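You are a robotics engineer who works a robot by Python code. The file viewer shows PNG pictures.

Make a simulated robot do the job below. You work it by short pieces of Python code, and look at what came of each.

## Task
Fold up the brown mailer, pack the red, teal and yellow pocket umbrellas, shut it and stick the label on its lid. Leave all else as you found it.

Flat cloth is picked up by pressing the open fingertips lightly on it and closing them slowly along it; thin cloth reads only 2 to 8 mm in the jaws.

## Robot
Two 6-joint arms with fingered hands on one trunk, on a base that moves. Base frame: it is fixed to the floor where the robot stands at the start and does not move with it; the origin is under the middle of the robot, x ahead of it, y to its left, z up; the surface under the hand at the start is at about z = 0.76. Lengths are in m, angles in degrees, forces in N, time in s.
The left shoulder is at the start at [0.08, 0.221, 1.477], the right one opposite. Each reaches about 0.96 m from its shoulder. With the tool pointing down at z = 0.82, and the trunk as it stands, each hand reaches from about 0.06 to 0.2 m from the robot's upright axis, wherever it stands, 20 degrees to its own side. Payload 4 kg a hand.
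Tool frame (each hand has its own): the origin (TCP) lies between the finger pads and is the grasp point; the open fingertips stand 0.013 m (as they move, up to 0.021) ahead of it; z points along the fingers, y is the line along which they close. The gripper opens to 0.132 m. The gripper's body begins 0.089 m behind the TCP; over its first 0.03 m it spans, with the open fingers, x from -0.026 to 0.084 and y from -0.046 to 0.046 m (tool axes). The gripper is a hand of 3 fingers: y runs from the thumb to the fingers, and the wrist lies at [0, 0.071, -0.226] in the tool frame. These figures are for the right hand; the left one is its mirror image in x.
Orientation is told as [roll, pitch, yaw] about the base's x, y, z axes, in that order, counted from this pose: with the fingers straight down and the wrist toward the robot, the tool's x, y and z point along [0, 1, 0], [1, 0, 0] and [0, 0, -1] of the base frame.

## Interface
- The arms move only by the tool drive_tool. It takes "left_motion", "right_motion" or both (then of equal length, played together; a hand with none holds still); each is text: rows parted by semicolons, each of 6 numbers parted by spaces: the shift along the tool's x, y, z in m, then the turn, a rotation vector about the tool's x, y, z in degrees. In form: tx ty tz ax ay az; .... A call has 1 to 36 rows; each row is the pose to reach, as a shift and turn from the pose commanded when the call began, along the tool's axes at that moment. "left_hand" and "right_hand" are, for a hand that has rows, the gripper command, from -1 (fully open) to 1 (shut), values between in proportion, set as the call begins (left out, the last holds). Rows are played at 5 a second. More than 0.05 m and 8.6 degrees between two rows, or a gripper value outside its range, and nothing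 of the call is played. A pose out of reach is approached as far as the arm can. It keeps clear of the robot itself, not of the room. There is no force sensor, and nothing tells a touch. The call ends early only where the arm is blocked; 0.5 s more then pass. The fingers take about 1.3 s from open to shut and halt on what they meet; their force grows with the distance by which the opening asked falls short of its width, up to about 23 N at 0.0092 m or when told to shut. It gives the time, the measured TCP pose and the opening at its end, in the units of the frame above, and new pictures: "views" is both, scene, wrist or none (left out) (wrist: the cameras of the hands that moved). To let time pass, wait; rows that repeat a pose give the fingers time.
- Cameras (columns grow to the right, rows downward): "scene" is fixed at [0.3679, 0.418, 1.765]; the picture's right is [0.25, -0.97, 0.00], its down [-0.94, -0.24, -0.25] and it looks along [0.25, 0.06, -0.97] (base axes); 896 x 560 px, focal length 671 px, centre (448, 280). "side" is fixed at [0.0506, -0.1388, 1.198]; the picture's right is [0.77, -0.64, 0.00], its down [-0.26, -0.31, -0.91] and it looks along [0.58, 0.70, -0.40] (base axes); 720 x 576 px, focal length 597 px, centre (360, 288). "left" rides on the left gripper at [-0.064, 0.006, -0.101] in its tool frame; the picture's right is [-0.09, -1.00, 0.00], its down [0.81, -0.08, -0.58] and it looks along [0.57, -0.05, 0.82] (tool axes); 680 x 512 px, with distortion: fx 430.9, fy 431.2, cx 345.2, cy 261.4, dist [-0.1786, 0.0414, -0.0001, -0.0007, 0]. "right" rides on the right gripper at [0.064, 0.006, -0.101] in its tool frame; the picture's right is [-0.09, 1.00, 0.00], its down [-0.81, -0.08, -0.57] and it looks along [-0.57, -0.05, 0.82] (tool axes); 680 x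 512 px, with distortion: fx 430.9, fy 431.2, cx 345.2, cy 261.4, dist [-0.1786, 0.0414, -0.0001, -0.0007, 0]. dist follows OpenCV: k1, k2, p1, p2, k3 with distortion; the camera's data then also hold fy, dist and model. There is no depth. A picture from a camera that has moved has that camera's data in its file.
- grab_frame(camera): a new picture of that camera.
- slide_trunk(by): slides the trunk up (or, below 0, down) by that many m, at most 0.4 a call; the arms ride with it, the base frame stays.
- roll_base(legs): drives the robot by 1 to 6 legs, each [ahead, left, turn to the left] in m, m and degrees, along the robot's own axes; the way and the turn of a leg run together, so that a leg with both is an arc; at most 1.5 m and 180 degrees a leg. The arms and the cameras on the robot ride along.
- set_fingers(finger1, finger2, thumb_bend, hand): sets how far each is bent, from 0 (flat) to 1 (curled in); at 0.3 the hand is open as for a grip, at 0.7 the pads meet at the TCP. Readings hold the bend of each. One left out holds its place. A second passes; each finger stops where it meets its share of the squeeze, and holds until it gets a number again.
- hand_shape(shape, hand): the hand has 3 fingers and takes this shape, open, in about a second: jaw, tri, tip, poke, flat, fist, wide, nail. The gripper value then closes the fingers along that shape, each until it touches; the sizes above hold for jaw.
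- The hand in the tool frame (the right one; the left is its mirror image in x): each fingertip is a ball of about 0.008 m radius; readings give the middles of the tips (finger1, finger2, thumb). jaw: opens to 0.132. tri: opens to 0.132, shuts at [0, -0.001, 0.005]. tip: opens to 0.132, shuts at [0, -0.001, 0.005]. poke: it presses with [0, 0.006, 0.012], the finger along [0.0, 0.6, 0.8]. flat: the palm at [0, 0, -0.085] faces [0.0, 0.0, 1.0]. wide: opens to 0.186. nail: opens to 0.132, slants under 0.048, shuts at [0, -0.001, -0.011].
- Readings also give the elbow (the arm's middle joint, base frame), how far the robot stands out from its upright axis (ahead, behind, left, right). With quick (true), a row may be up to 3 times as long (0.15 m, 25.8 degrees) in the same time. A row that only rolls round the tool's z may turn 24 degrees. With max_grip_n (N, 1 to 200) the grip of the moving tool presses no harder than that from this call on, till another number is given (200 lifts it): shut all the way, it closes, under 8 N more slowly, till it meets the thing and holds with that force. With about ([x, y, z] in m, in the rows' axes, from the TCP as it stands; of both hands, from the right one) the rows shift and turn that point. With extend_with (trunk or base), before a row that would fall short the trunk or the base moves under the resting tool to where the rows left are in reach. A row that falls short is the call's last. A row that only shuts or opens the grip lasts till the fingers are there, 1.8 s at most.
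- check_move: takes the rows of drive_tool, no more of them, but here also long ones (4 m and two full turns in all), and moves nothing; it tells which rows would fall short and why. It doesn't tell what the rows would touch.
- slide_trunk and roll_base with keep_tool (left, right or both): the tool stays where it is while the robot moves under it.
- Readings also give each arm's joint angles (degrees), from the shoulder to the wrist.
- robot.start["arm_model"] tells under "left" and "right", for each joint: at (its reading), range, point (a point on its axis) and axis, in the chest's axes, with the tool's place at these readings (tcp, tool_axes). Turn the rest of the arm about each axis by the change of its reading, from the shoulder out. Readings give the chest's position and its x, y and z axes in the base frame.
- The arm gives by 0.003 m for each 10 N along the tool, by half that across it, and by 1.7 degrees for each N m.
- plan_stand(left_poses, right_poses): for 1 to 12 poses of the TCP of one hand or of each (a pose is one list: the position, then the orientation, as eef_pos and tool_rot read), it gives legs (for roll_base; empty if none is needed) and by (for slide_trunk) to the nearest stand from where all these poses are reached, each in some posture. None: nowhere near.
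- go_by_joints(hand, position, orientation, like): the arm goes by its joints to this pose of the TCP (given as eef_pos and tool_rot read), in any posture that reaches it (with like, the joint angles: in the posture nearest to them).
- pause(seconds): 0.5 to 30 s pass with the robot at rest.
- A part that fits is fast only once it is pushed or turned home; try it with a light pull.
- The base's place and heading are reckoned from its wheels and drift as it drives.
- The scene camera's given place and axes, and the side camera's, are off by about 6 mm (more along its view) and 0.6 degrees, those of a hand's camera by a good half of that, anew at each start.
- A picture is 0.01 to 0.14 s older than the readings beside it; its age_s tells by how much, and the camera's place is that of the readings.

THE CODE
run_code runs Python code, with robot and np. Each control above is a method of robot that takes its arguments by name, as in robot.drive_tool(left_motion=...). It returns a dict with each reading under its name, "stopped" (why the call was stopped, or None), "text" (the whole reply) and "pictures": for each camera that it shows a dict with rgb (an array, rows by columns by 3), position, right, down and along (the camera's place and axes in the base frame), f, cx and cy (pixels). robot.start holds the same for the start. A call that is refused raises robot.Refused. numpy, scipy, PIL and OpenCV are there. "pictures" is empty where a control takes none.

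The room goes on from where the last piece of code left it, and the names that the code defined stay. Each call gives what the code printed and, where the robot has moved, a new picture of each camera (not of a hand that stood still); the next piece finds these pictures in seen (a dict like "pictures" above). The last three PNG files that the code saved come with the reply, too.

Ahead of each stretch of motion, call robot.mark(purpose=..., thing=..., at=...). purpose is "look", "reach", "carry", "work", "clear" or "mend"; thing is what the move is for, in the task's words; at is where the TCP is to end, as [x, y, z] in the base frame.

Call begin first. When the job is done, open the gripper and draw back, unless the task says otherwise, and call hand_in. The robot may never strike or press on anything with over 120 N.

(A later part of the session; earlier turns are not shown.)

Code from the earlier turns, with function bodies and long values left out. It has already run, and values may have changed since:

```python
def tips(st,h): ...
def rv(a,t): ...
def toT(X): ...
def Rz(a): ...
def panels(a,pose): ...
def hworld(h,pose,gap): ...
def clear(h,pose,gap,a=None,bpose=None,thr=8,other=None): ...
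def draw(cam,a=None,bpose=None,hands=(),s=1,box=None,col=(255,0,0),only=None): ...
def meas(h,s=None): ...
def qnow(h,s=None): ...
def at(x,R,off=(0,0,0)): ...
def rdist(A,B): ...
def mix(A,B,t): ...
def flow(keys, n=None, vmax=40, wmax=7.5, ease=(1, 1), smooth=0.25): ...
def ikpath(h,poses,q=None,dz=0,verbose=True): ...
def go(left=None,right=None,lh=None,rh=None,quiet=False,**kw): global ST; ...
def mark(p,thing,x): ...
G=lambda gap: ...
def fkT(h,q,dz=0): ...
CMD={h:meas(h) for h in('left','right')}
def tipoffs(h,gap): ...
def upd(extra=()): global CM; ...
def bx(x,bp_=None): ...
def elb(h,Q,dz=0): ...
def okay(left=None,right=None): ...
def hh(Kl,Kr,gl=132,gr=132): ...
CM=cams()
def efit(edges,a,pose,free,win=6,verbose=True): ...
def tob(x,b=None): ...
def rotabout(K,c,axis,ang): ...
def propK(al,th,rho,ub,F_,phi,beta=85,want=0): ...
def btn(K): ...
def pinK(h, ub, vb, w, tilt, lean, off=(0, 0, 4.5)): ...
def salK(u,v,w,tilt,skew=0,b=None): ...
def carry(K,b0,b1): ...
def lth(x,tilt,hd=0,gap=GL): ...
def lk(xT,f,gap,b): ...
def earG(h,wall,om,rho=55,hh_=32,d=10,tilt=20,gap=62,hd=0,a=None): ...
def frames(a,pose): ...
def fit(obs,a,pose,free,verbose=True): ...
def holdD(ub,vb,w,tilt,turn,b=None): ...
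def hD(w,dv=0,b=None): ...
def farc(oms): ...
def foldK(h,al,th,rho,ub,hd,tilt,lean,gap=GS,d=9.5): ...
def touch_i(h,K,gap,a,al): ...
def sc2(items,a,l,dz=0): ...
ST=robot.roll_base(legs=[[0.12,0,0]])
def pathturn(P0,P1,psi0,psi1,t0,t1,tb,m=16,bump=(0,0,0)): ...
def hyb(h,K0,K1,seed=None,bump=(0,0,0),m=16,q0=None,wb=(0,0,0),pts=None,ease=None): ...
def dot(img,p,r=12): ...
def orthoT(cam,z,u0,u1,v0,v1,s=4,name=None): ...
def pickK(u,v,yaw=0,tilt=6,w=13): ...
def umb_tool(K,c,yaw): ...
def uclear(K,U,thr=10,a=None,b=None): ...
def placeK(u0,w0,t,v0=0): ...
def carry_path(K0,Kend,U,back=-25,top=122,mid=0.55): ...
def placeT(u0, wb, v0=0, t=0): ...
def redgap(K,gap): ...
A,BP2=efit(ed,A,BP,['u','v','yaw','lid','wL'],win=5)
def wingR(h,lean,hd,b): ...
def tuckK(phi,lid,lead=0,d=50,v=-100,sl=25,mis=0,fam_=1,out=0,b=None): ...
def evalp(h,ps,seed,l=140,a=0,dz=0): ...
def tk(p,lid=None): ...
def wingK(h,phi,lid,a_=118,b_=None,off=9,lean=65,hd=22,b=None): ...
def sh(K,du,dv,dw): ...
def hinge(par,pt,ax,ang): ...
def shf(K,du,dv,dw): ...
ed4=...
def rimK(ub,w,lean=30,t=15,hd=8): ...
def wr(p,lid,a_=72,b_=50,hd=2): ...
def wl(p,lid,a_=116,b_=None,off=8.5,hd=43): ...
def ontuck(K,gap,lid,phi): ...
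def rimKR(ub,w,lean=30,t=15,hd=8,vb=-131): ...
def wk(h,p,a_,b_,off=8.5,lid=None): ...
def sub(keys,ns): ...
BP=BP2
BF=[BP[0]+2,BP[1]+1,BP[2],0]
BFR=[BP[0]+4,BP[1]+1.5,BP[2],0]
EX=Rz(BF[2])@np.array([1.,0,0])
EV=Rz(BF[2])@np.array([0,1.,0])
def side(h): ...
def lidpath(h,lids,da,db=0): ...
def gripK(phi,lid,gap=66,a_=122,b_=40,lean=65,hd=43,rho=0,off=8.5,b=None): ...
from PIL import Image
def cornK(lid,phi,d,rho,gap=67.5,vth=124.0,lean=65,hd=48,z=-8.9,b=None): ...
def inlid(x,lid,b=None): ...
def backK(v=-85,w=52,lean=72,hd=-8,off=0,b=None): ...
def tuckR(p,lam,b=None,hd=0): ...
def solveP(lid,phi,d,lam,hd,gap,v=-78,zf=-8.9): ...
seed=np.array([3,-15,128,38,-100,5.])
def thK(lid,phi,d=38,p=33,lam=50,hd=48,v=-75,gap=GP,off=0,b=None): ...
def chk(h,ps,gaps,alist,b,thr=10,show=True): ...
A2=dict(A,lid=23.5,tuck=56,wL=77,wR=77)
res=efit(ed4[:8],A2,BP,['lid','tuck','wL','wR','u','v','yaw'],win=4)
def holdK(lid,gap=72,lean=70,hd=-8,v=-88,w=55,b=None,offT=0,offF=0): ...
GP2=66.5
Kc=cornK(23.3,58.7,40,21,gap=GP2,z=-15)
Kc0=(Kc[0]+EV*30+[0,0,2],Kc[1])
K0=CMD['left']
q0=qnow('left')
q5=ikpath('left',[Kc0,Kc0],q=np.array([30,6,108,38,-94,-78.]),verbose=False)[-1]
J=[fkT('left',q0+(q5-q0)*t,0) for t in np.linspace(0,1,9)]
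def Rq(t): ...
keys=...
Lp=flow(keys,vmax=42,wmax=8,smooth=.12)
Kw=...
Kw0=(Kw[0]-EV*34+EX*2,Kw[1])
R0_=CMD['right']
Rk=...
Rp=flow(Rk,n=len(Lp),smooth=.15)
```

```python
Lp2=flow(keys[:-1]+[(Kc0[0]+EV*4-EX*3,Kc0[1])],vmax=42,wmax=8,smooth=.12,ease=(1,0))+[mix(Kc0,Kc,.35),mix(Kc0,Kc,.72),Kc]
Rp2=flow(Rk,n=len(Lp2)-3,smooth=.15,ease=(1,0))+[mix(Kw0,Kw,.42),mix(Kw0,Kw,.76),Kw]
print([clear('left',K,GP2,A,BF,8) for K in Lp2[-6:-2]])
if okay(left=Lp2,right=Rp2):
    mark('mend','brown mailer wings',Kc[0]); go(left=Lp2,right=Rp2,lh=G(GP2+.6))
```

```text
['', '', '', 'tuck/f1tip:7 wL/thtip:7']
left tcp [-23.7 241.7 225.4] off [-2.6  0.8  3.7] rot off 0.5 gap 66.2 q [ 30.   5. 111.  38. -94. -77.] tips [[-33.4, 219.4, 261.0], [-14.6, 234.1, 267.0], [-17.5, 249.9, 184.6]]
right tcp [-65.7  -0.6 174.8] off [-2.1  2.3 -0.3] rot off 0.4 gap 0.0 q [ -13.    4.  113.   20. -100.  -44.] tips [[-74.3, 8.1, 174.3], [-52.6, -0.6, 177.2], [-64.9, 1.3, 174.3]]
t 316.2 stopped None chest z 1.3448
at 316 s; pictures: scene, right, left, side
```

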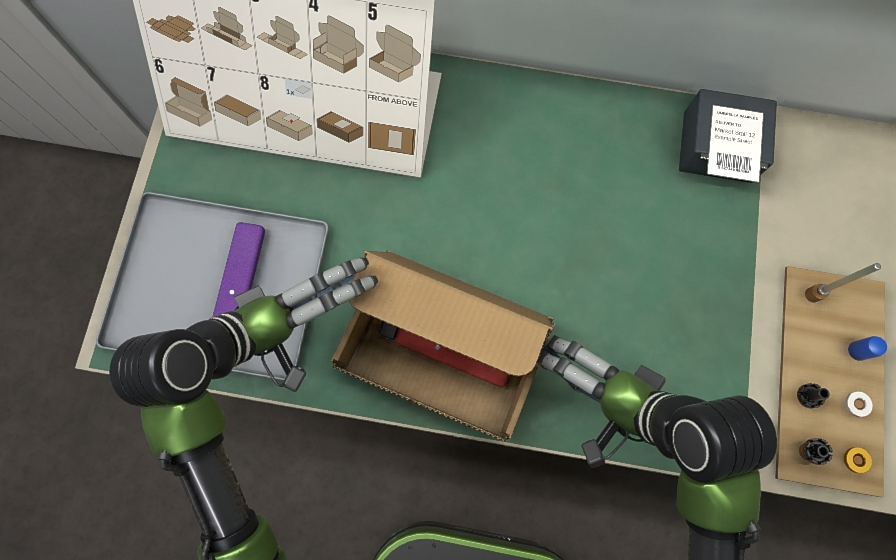

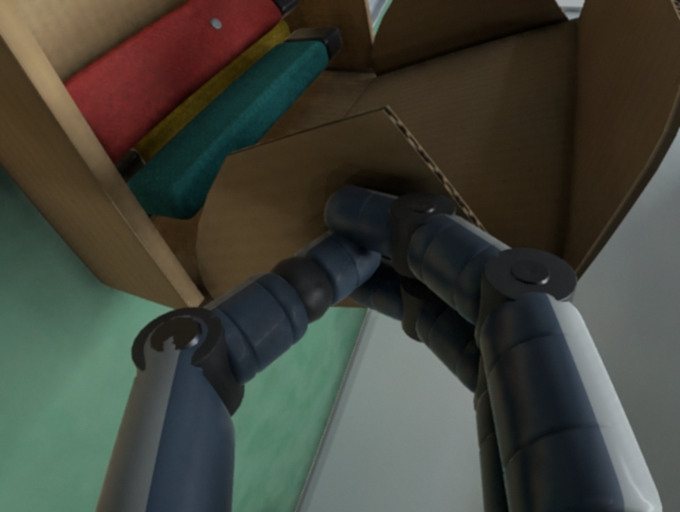

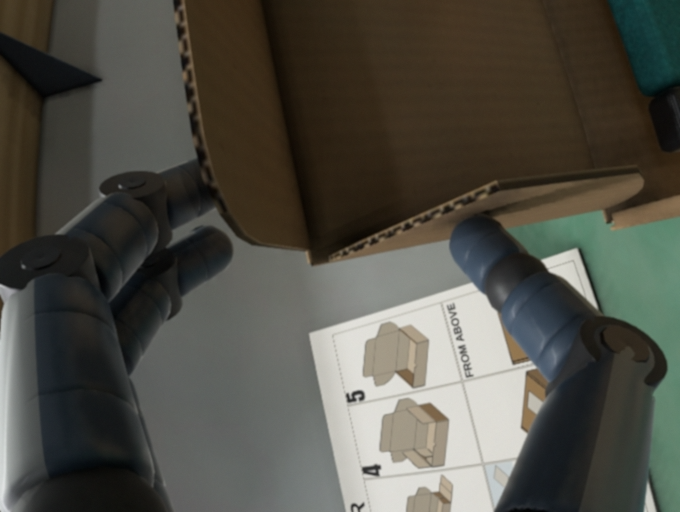

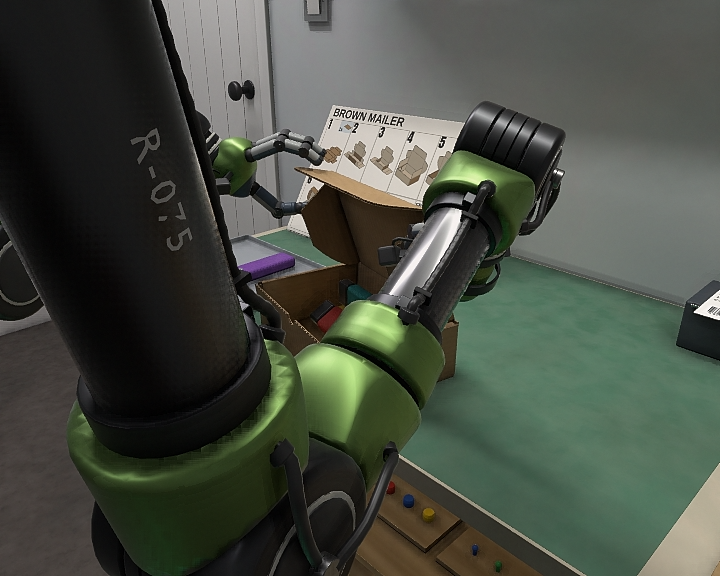

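```python
offL=meas('left')[0]-CMD['left'][0]
plan=[(24,63,39,22.5),(27,68,38.5,25),(32,72,38,29),(38,74,37.5,34),(44,75,37,39),(50,76,37,44),(55,76,37,48)]
Ks=[cornK(l,p,d,r,gap=GP2) for l,p,d,r in plan]; Ks=[(K[0]-offL*.7,K[1]) for K in Ks]
Q=ikpath('left',Ks); print(clear('left',Ks[-1],GP2,dict(A,lid=55,tuck=76,wL=96),BF,10))
Rp=lidpath('right',[23.6,26,30.5,36.5,42.5,48],2,0)
Rp+= [(Rp[-1][0]-EV*10-EX*3+[0,0,-3],Rp[-1][1]),(Rp[-1][0]-EV*34+EX*2,Rp[-1][1])]
Lp=Ks+[Ks[-1]]
if okay(left=Lp,right=Rp):
    mark('work','brown mailer lid',Ks[-1][0]); go(left=Lp,right=Rp)
```

```text
left 7 rows; end q [  39.   -5.   92.   68.  -69. -118.] margins [68. 61. 39. 96. 24. 54.] min|q6| 69 step 8 err 0.0000 elbow [-515.  205.  207.]
tuck/f1tip:-4 tuck/f1:-1 tuck/f2tip:0 tuck/f2:3 eFL/th:7 oL/th:3 rL/th:3 iL/th:6 wL/thtip:0 wL/th:4
right [ 117.2 -125.    48.1]
left tcp [-78.3 253.5 138.3] off [-2.5 -0.1  1.5] rot off 0.6 gap 68.4 q [  40.   -6.   93.   68.  -69. -118.] tips [[-103.9, 234.6, 168.8], [-89.0, 250.1, 180.0], [-54.1, 257.8, 102.9]]
right tcp [-101.7  -28.7  131.3] off [-1.7  0.6  1. ] rot off 0.4 gap 0.0 q [-10.  -4. 114.  20. -95. -49.] tips [[-110.2, -19.3, 130.5], [-88.5, -28.8, 133.7], [-100.8, -26.9, 130.8]]
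t 320.5 stopped None chest z 1.3454
at 321 s; pictures: scene, right, left, side
```

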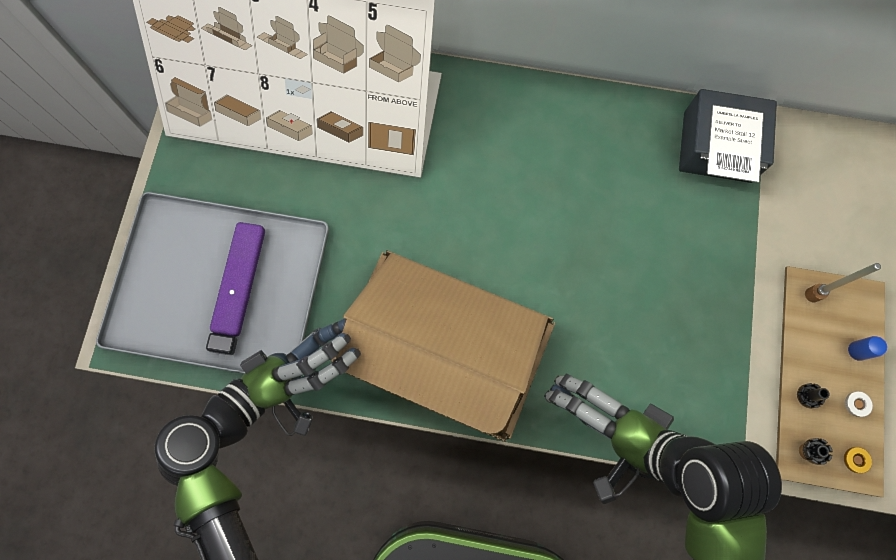

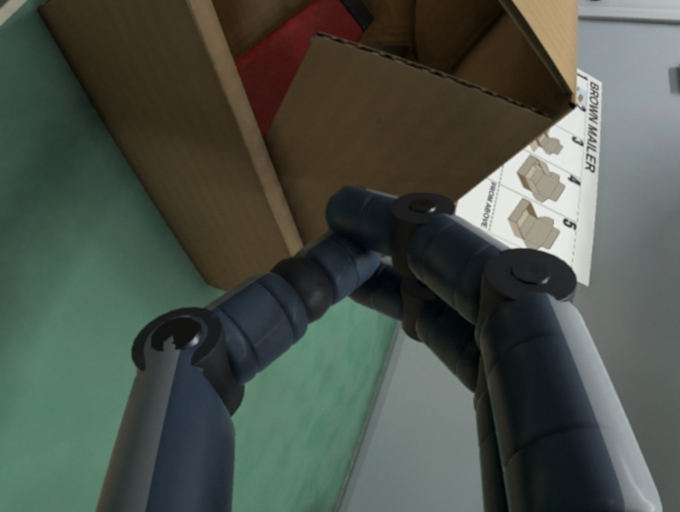

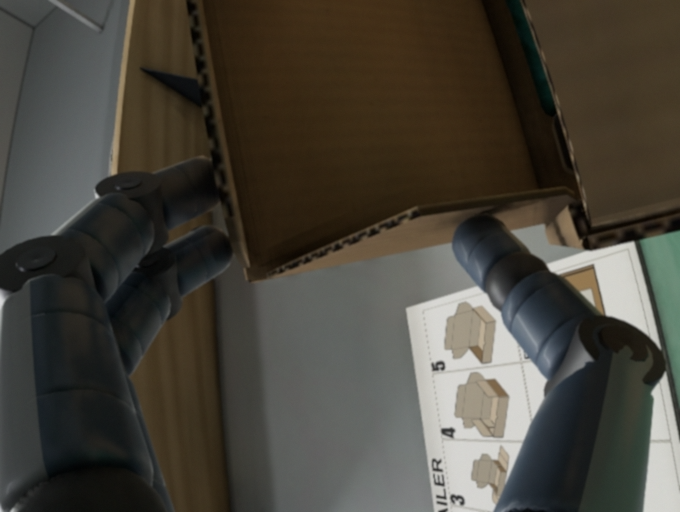

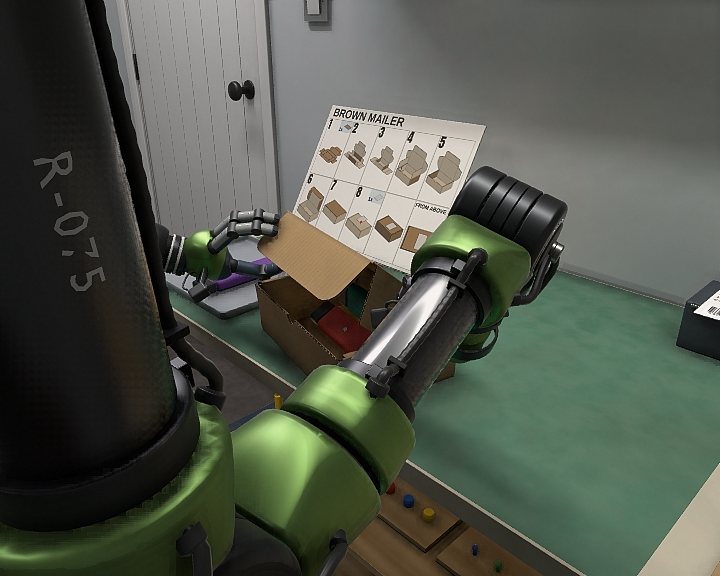

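```python
upd()
A2=dict(A,lid=54,tuck=77,wL=96,wR=86)
a_,b_=efit([ed4[1],ed4[2],ed4[5],('scene','lid',(175,120.5),(320,120.5)),('scene','lid',(175,-120.5),(320,-120.5)),('side','tuck',(402,-80),(402,80)),('side','lid',(329,-60),(329,110))],A2,BP,['lid','tuck'],win=4)
Image.fromarray(draw(CM['right'],A2,BFR,s=1.3,only=['lid','wR','tuck','oR'])).save('/tmp/b.png')
A.update(A2)
GR=72; LE,HD=74,-15
KH,rho=holdK(54,GR,LE,HD,offT=5,offF=7); print(rho,tob(KH[0],BFR).round())
R0_=CMD['right']
Rk=[R0_,(bx([25,-192,132],BFR),mix(R0_,KH,.3)[1]),(bx([88,-180,118],BFR),mix(R0_,KH,.8)[1]),(KH[0]-EV*48+EX*14+[0,0,14],KH[1]),KH]
Rp=flow(Rk,vmax=38,smooth=.15)
Q=chk('right',Rp,[25,45,65]+[72]*20,[A],BFR,12)
```

```text
{'lid': 54.5, 'tuck': 79.8} n 67 rms 0.95
20.0 [ 87. -80.  95.]
0 [   1 -174  131] [ -8  -2 112  21 -94 -54] e221 mw90 
1 [  16 -185  131] [ -5   0 110  22 -94 -62] e221 mw86 
2 [  38 -189  129] [ -2   3 104  24 -92 -71] e222 mw78 
3 [  61 -185  124] [ -1   8  97  26 -89 -79] e223 mw71 
4 [  84 -179  119] [ -1  12  90  28 -86 -88] e224 mw66 
5 [  96 -149  113] [ -3  16  83  28 -82 -92] e218 mw61 
6 [  97 -117  106] [ -7  19  78  28 -78 -93] e208 mw54 
7 [ 91 -93  99] [-10  19  77  27 -75 -91] e200 mw47 back/thtip:8 back/th:9 lid/f1tip:12
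8 [ 87 -80  95] [-11  19  76  27 -74 -90] e196 mw43 back/thtip:4 back/th:6 lid/f1tip:6 lid/f1:8 eBR/th:12
at 321 s; pictures: b.png
```

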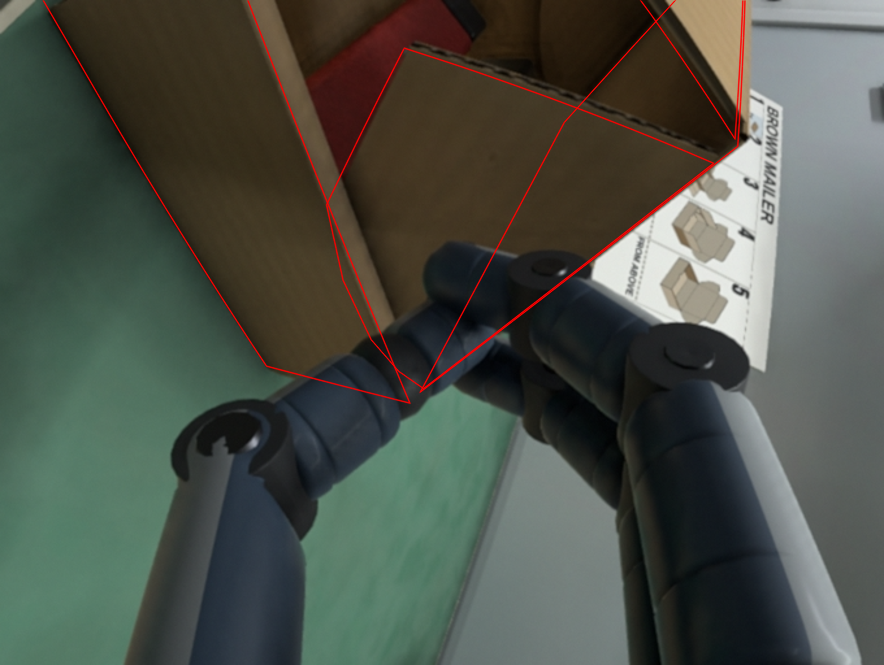

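```python
offR=np.array([-2.3,0.3,1.2])
def HK(lid,offT=.5,offF=0):
    K,rho=holdK(lid,GR,LE,HD,offT=offT,offF=offF); return K[0]-offR,K[1]
Rk=Rk[:-1]+[HK(54.5,5,6)]
Rp=flow(Rk,vmax=38,smooth=.15)+[HK(55)]
if okay(right=Rp):
    mark('reach','brown mailer lid and back wall',Rp[-1][0]); go(right=Rp,rh=G(GR+.5))
```

```text
left tcp [-78.3 253.7 138.4] off [-2.6  0.1  1.6] rot off 0.6 gap 66.1 q [  40.   -6.   93.   68.  -69. -118.] tips [[-103.3, 235.2, 168.5], [-89.1, 250.3, 180.1], [-54.2, 258.0, 103.0]]
right tcp [ 4.6 37.2 92.9] off [-2.4  1.8 -0.1] rot off 0.4 gap 71.9 q [-12.  17.  79.  26. -72. -91.] tips [[-22.3, 57.1, 124.3], [-0.5, 58.4, 134.0], [21.7, 24.9, 53.0]]
t 325.1 stopped None chest z 1.3454
at 325 s; pictures: scene, right, side
```

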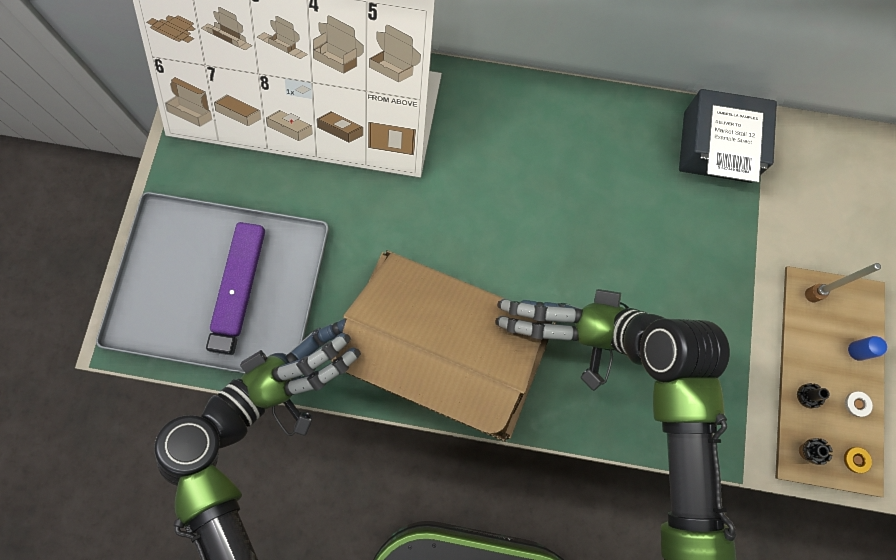

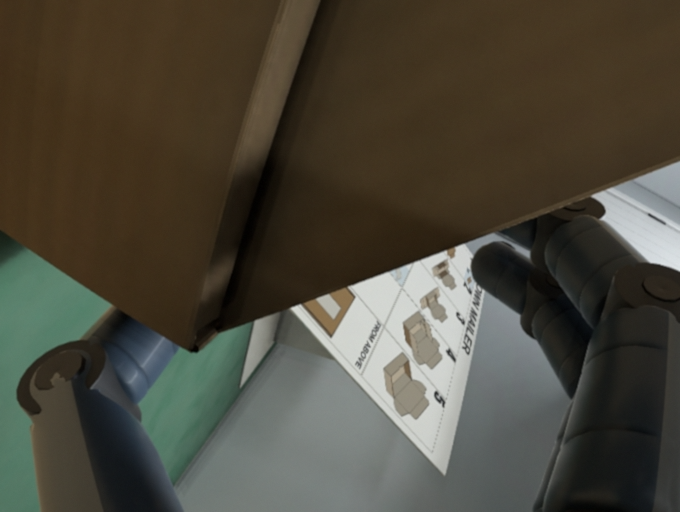

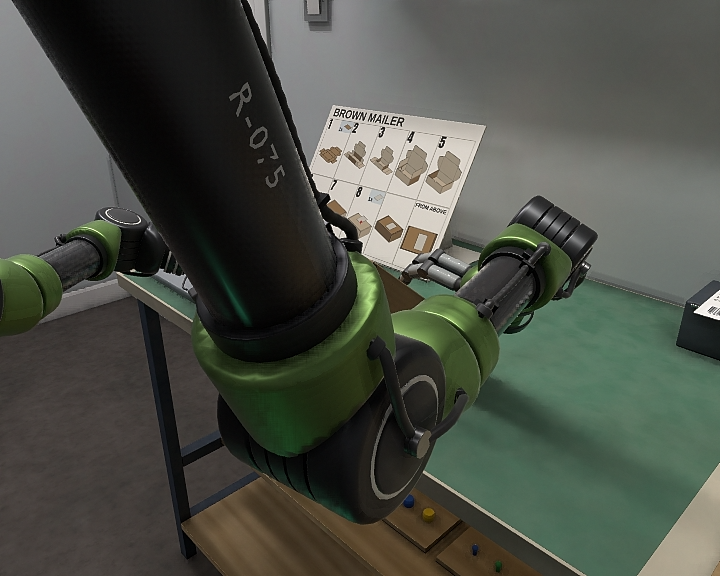

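```python
A.update(lid=55.5,tuck=59,wL=87,wR=87)
K0=CMD['left']; K1=(K0[0]+EV*22+[0,0,14]-EX*4,K0[1])
Kpre=thK(64,59,38,40,54,49,off=14)
q2=ikpath('left',[K1,K1],verbose=False)[-1]; q5=ikpath('left',[Kpre,Kpre],q=seed,verbose=False)[-1]; print(q2.round(),q5.round(),tob(K0[0]).round(),tob(Kpre[0]).round())
def Rq(t): return fkT('left',q2+(q5-q2)*t,0)[1]
keys=[K0,K1,(bx([-58,160,198]),Rq(.1)),(bx([-58,135,240]),Rq(.28)),(bx([-58,70,250]),Rq(.52)),(bx([-62,-5,228]),Rq(.8)),Kpre]
Lp=flow(keys,vmax=42,wmax=8,smooth=.1)
lids=np.interp(np.arange(len(Lp)),[0,2,8,99],[55.5,55.5,64,64])
Q=ikpath('left',Lp); E=np.abs(elb('left',Q)[0][:,1]+16)
for K,q,e,l in zip(Lp,Q,E,lids): print(tob(K[0]).round(),q.round(),e.round(),round(l),clear('left',K,66,dict(A,lid=l-1.5),BF,14))
```

```text
[  42.   -3.   92.   68.  -73. -117.] [   8.  -18.  135.   41. -104.    8.] [-46. 115. 137.] [-77. -51. 192.]
left 14 rows; end q [   8.  -18.  135.   41. -104.    8.] margins [62. 48. 12. 96.  9. 55.] min|q6| 72 step 11 err 0.0000 elbow [-594.  192.  215.]
[-49. 129. 147.] [  41.   -4.   92.   68.  -72. -117.] 225.0 56 tuck/f1tip:-7 tuck/f1:-5 tuck/f2tip:4 tuck/f2:6 wL/thtip:6 wL/th:9
[-54. 147. 172.] [  44.   -2.   94.   66.  -78. -111.] 234.0 56 
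[-58. 156. 204.] [ 45.  -1.  98.  64. -86. -99.] 241.0 56 
[-58. 145. 224.] [ 44.  -1. 103.  63. -91. -88.] 238.0 57 lid/thtip:14
[-58. 130. 240.] [ 43.  -2. 108.  62. -95. -77.] 234.0 58 lid/th:12 lid/thtip:13 tuck/th:13
[-58. 107. 244.] [ 40.  -4. 113.  60. -98. -67.] 224.0 60 tuck/th:10
[-58.  84. 248.] [  37.   -6.  117.   58. -101.  -57.] 216.0 61 
[-59.  61. 247.] [  34.   -8.  121.   56. -103.  -47.] 209.0 63 
[-60.  38. 240.] [  30.  -11.  125.   54. -104.  -36.] 202.0 64 
[-61.  14. 234.] [  26.  -12.  129.   51. -105.  -26.] 199.0 64 
[-63.  -8. 225.] [  20.  -14.  131.   49. -106.  -15.] 200.0 64 
[-70. -28. 210.] [  15.  -16.  134.   45. -105.   -5.] 201.0 64 
[-74. -43. 199.] [  10.  -17.  135.   43. -104.    3.] 205.0 64 tuck/thtip:12
[-77. -51. 192.] [   8.  -18.  135.   41. -104.    8.] 208.0 64 tuck/thtip:9 tuck/th:12
at 325 s; pictures: none, as the robot has not moved
```

```python
Rp=[HK(l) for l in (55.5,56.5,58.5,61,63,64)]
Rp=Rp+[Rp[-1]]*(len(Lp)-len(Rp))
if okay(left=Lp,right=Rp):
    mark('reach','brown mailer tuck flap',Kpre[0]); go(left=Lp,right=Rp)
```

```text
left tcp [-145.4   98.7  191.3] off [-1.7 -0.6 -1.1] rot off 0.3 gap 66.2 q [   7.  -18.  136.   41. -103.    9.] tips [[-116.3, 106.0, 222.6], [-115.0, 124.6, 207.7], [-168.3, 78.5, 163.0]]
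right tcp [ 0.2 38.1 93. ] off [-2.2  1.6  2.7] rot off 0.3 gap 71.1 q [-13.  13.  83.  24. -66. -93.] tips [[-29.6, 58.7, 119.7], [-9.6, 60.5, 132.5], [22.0, 24.6, 55.8]]
t 328.5 stopped None chest z 1.3454
at 329 s; pictures: scene, right, left, side
```

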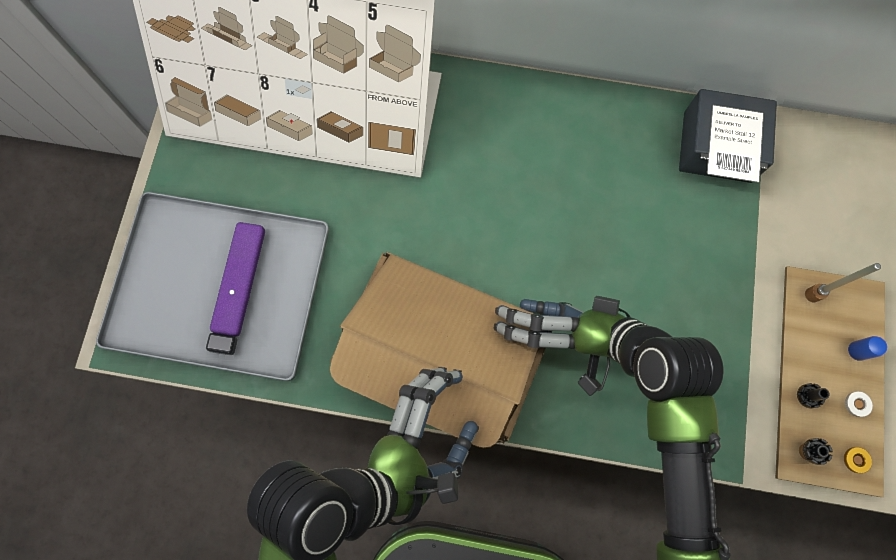

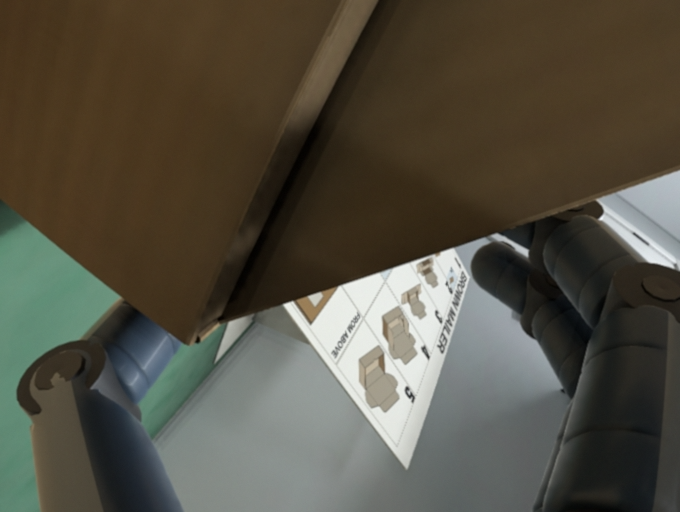

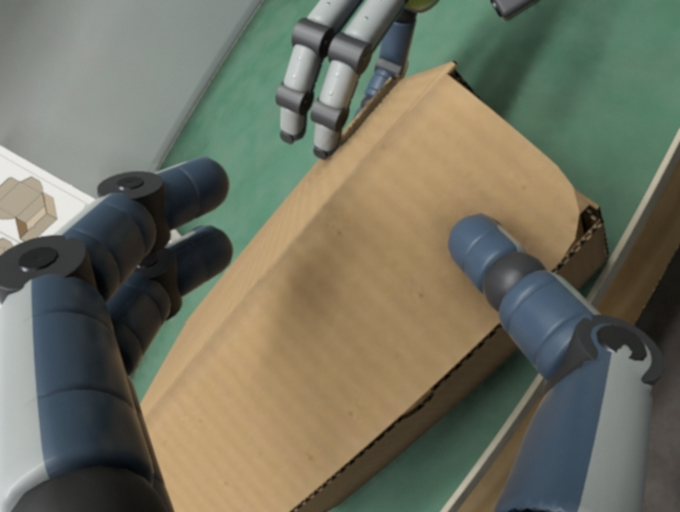

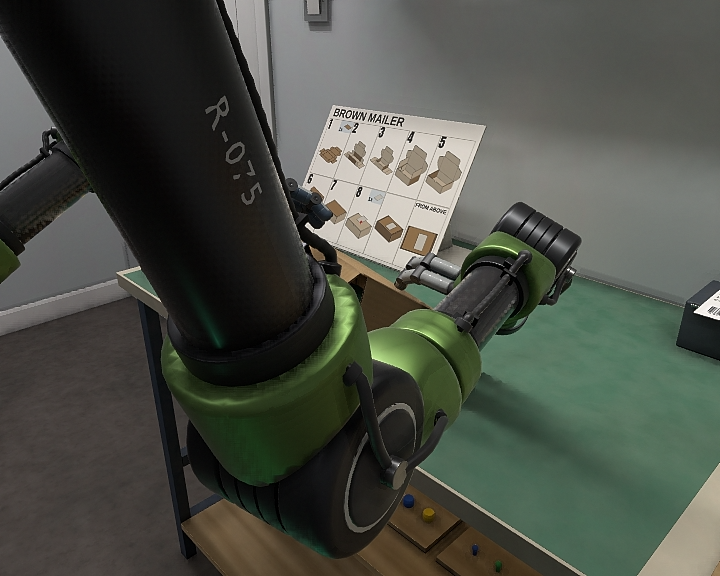

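```python
upd()
A2=dict(A,lid=62,tuck=59)
edl=[('scene','tuck',(402,30),(402,95)),('scene','tuck',(330,116),(385,115)),('scene','tuck',(330,-116),(385,-115)),('scene','lid',(175,120.5),(320,120.5)),('scene','lid',(250,-120.5),(320,-120.5)),('scene','back',(163.5,-40),(163.5,120))]
a_,b_=efit(edl[:5],A2,BP,['lid','tuck'],win=4)
Image.fromarray(draw(CM['scene'],a_,BP,s=3,box=(300,220,620,460),only=['lid','tuck','front','back'])).save('/tmp/a.png')
Image.fromarray(draw(CM['left'],a_,BF,s=1.5,only=['lid','tuck','front','oR'])).save('/tmp/b.png')
Image.fromarray(draw(CM['right'],a_,BFR,s=1.3,only=['lid','wR','oR'])).save('/tmp/c.png')
print(inlid(toT(tips(ST,'right'))[0],a_['lid'],BFR))
```

```text
{'lid': 59.6, 'tuck': 51.8} n 48 rms 0.50
[ 65.2 -65.5  -4.5]
at 329 s; pictures: a.png, b.png, c.png
```

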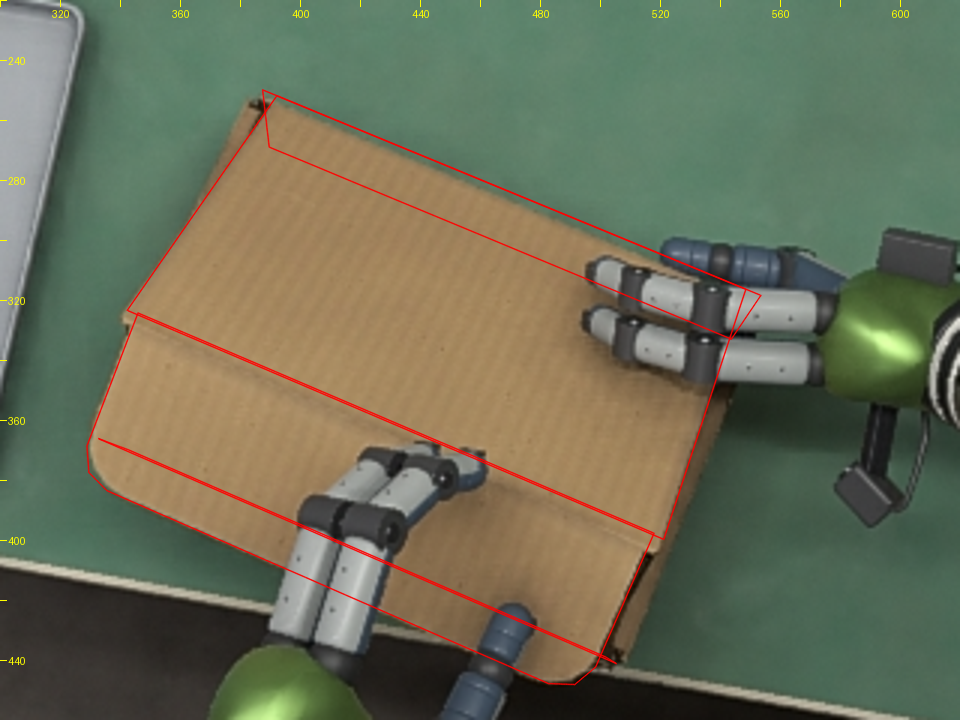

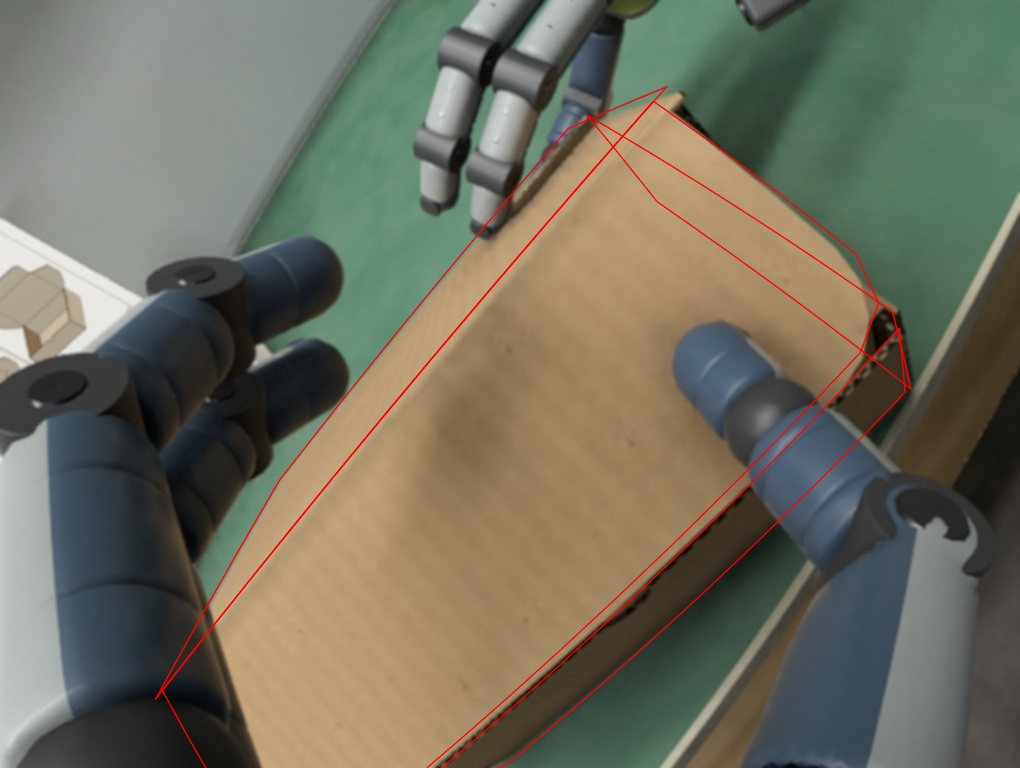

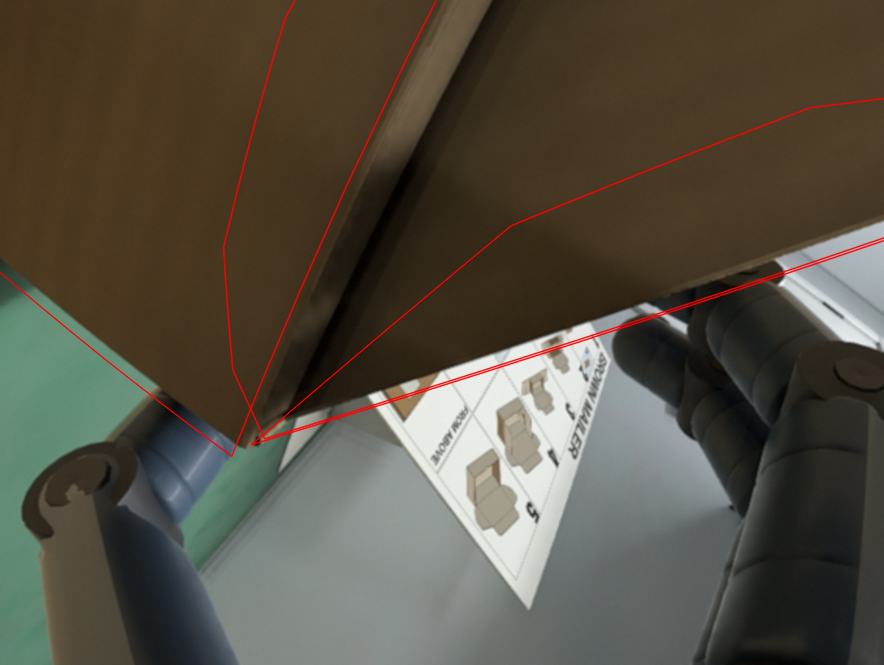

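```python
A.update(lid=60.5)
GP=66
pl=[(61,61,39,40,54,49),(62,70,38,40,54,49),(63.5,81,38,39,53,49),(65,92,38,37.5,52,48),(66,101,38,36,52,48),(66,106,38,35,52,48)]
Lp=[thK(l,f,d,p,lam,hd,gap=GP) for l,f,d,p,lam,hd in pl]
Lp=[(K[0]+[0,0,.5],K[1]) for K in Lp]
Rp=[HK(l) for l in (64,65,66.5,67.5,68,68)]
Q=ikpath('left',Lp)
print([inlid(Lp[-1][0]+Lp[-1][1]@o_,66).tolist() for o_ in tipoffs('left',GP)[:2]],hh(Lp[-1],Rp[-1],66,72),clear('left',Lp[-1],GP,dict(A,lid=66,tuck=106),BF,12))
if okay(left=Lp,right=Rp):
    mark('work','brown mailer tuck flap',Lp[-1][0]); go(left=Lp,right=Rp)
```

```text
left 6 rows; end q [   7.  -13.  125.   42. -103.    9.] margins [100.  50.  14. 122.  12. 163.] min|q6| 101 step 2 err 0.0001 elbow [-565.  196.  210.]
[[147.6, -33.9, -32.5], [143.4, -15.9, -17.1]] (72, 'f1tip', 'f1') lid/f2tip:8 lid/f2:9 tuck/thtip:-1 tuck/th:4
left tcp [-119.6   94.3  149.9] off [-3.  -1.1  0.7] rot off 0.5 gap 66.9 q [   6.  -14.  126.   42. -103.   10.] tips [[-87.8, 102.3, 178.2], [-87.8, 120.5, 162.9], [-146.4, 73.2, 123.7]]
right tcp [-3.5 36.  90.7] off [-4.1 -0.9  1.7] rot off 0.2 gap 71.1 q [-13.  12.  85.  23. -64. -94.] tips [[-34.7, 56.8, 115.6], [-15.4, 58.9, 129.4], [20.1, 22.0, 54.9]]
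t 330.4 stopped None chest z 1.3454
at 330 s; pictures: scene, left, side
```

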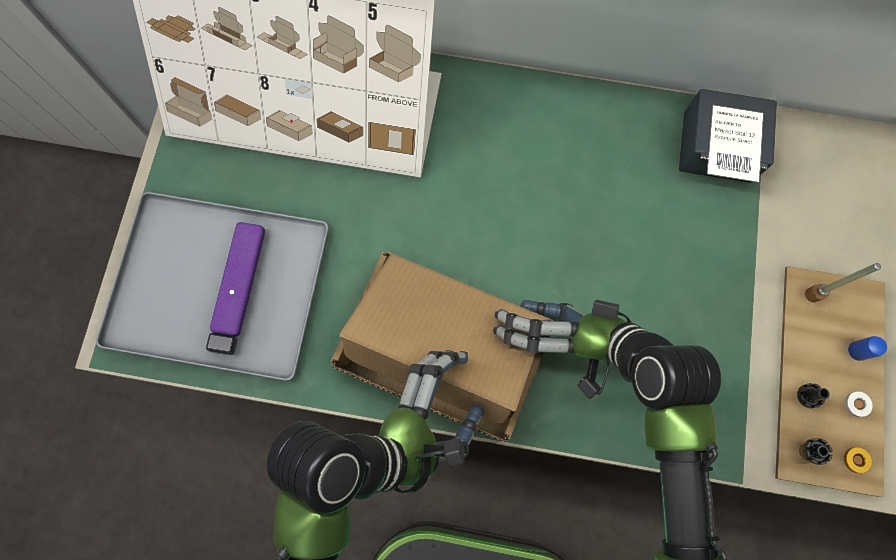

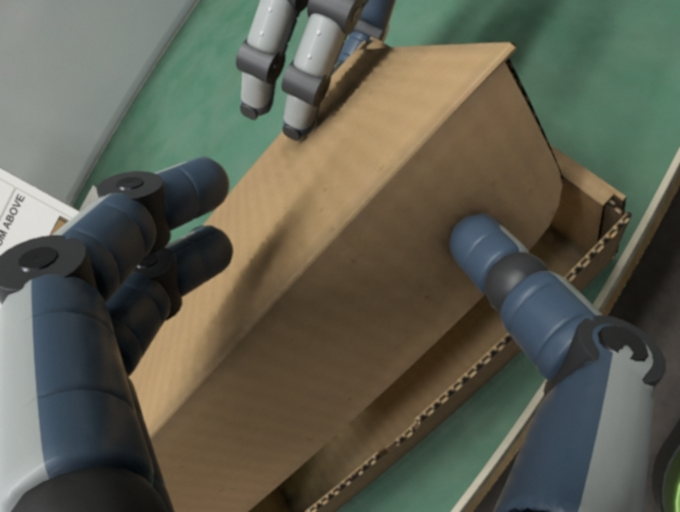

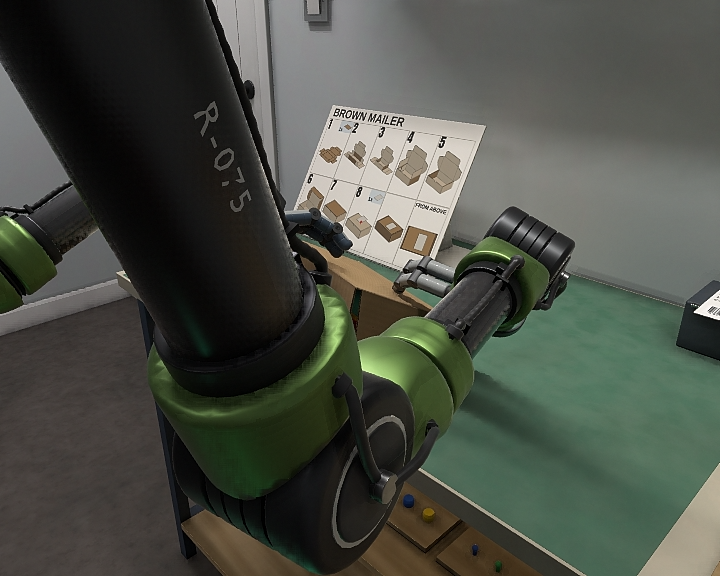

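```python
upd()
obs=[('left','lid',(329,-120.5),(512,43)),('left','tuck',(388,-115),(560,178)),('left','front',(-162.7,-128),(630,212))]
A2=dict(A,lid=65,tuck=105,back=87)
Image.fromarray(draw(CM['scene'],A2,BP,s=3,box=(300,220,620,460),only=['lid','tuck','front','back'])).save('/tmp/a.png')
Image.fromarray(draw(CM['left'],A2,BF,s=1.5,only=['lid','tuck','front','oR'])).save('/tmp/b.png')
P=panels(A2,[0,0,0,0]); print(P['tuck'].round(),P['front'].round())
```

```text
[[ -56. -116.  156.]
 [ -70. -115.   97.]
 [ -72. -110.   87.]
 [ -73. -100.   84.]
 [ -73.  100.   84.]
 [ -72.  110.   87.]
 [ -70.  115.   97.]
 [ -56.  116.  156.]] [[ -85. -128.    0.]
 [ -90. -128.   78.]
 [ -90.  128.   78.]
 [ -85.  128.    0.]]
at 330 s; pictures: a.png, b.png
```

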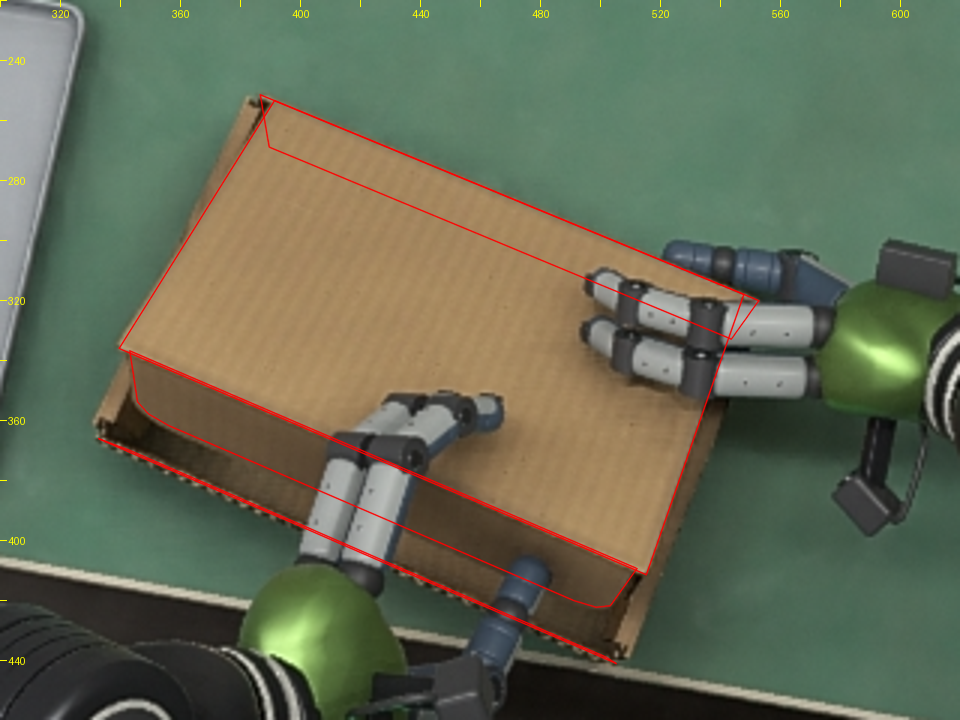

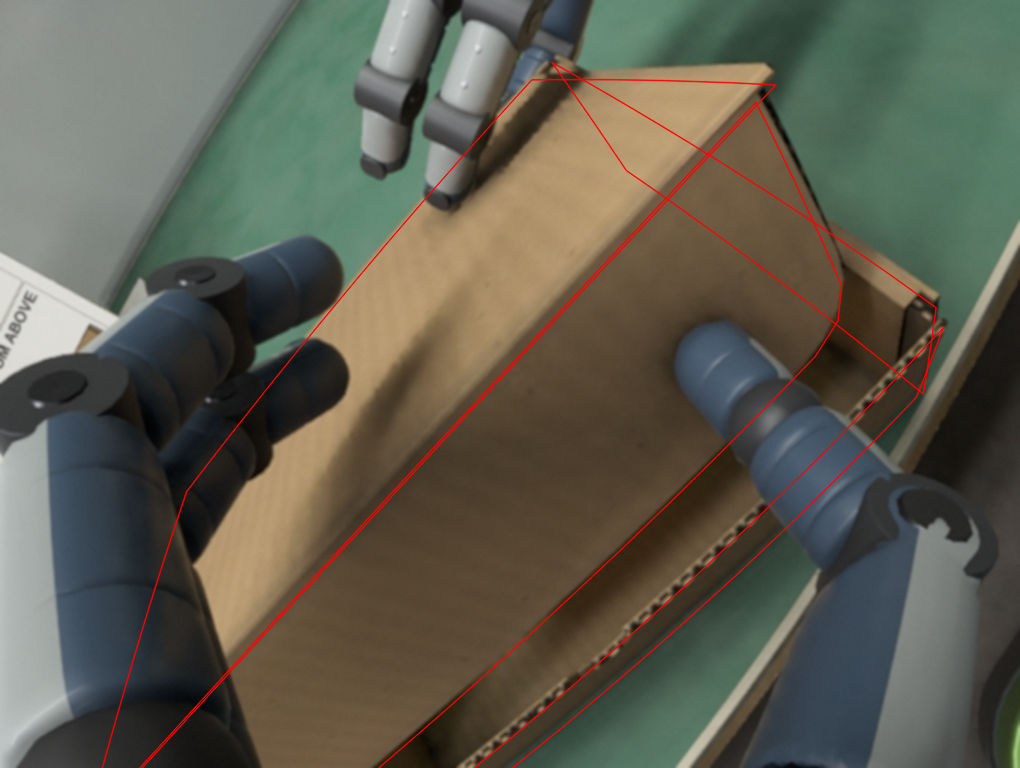

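```python
A.update(lid=66,tuck=105)
La=[thK(l,f,d,p,52,48,gap=GP) for l,f,d,p in ((68,105,38,35),(71,104.5,37,35),(74,104,36,35))]
back=lambda s,up:(La[-1][0]-EX*s+[0,0,up],La[-1][1])
Lp=La+[back(7,1),back(20,8),back(30,18),back(34,26)]
Ra=[HK(l) for l in (70,73,76,77.5)]
hc=bx([90,0,78],BFR)
Rp=Ra+[rotabout(Ra[-1],hc,-EV,a) for a in (2,6,10.5,15,18,19.5)]
print([clear('left',K,GP,dict(A,lid=74,tuck=92),BF,6) for K in Lp[2:]])
Q=chk('right',Rp[-1:],GR,[dict(A,lid=95,tuck=90)],BFR,8); print(inlid(Rp[-1][0]+[-3,0,2]+Rp[-1][1]@tipoffs('right',71)[0],95,BFR))
Q=ikpath('left',Lp); print(np.abs(elb('left',Q)[0][:,1]+16).round())
if okay(left=Lp,right=Rp):
    mark('work','brown mailer lid',Rp[-1][0]); go(left=Lp,right=Rp)
```

```text
['lid/f2tip:6 tuck/thtip:-9 tuck/th:-4', 'lid/f2tip:4 tuck/thtip:-2 tuck/th:3', '', '', '']
0 [ 70 -80  79] [ -17    4   88   15  -36 -102] e206 mw38 lid/f1tip:-3 lid/f1:-1
[ 68.3 -67.5  -8.4]
left 7 rows; end q [  10.  -19.  131.   43. -104.    7.] margins [ 97.  47.  16. 121.  11. 164.] min|q6| 100 step 3 err 0.0001 elbow [-602.  188.  217.]
[212. 211. 211. 210. 207. 205. 204.]
left tcp [-157.5  103.3  155.9] off [-2.2 -1.2  1.7] rot off 0.3 gap 66.9 q [   9.  -20.  131.   42. -104.    7.] tips [[-125.8, 111.4, 184.4], [-125.8, 129.6, 169.1], [-184.0, 82.2, 129.5]]
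right tcp [-8.  39.  84.1] off [-2.9  0.8  5.6] rot off 0.8 gap 72.3 q [ -17.    3.   90.   16.  -37. -102.] tips [[-49.9, 62.8, 91.7], [-35.2, 65.2, 111.2], [28.7, 22.3, 63.8]]
t 332.9 stopped None chest z 1.3463
at 333 s; pictures: scene, right, left, side
```

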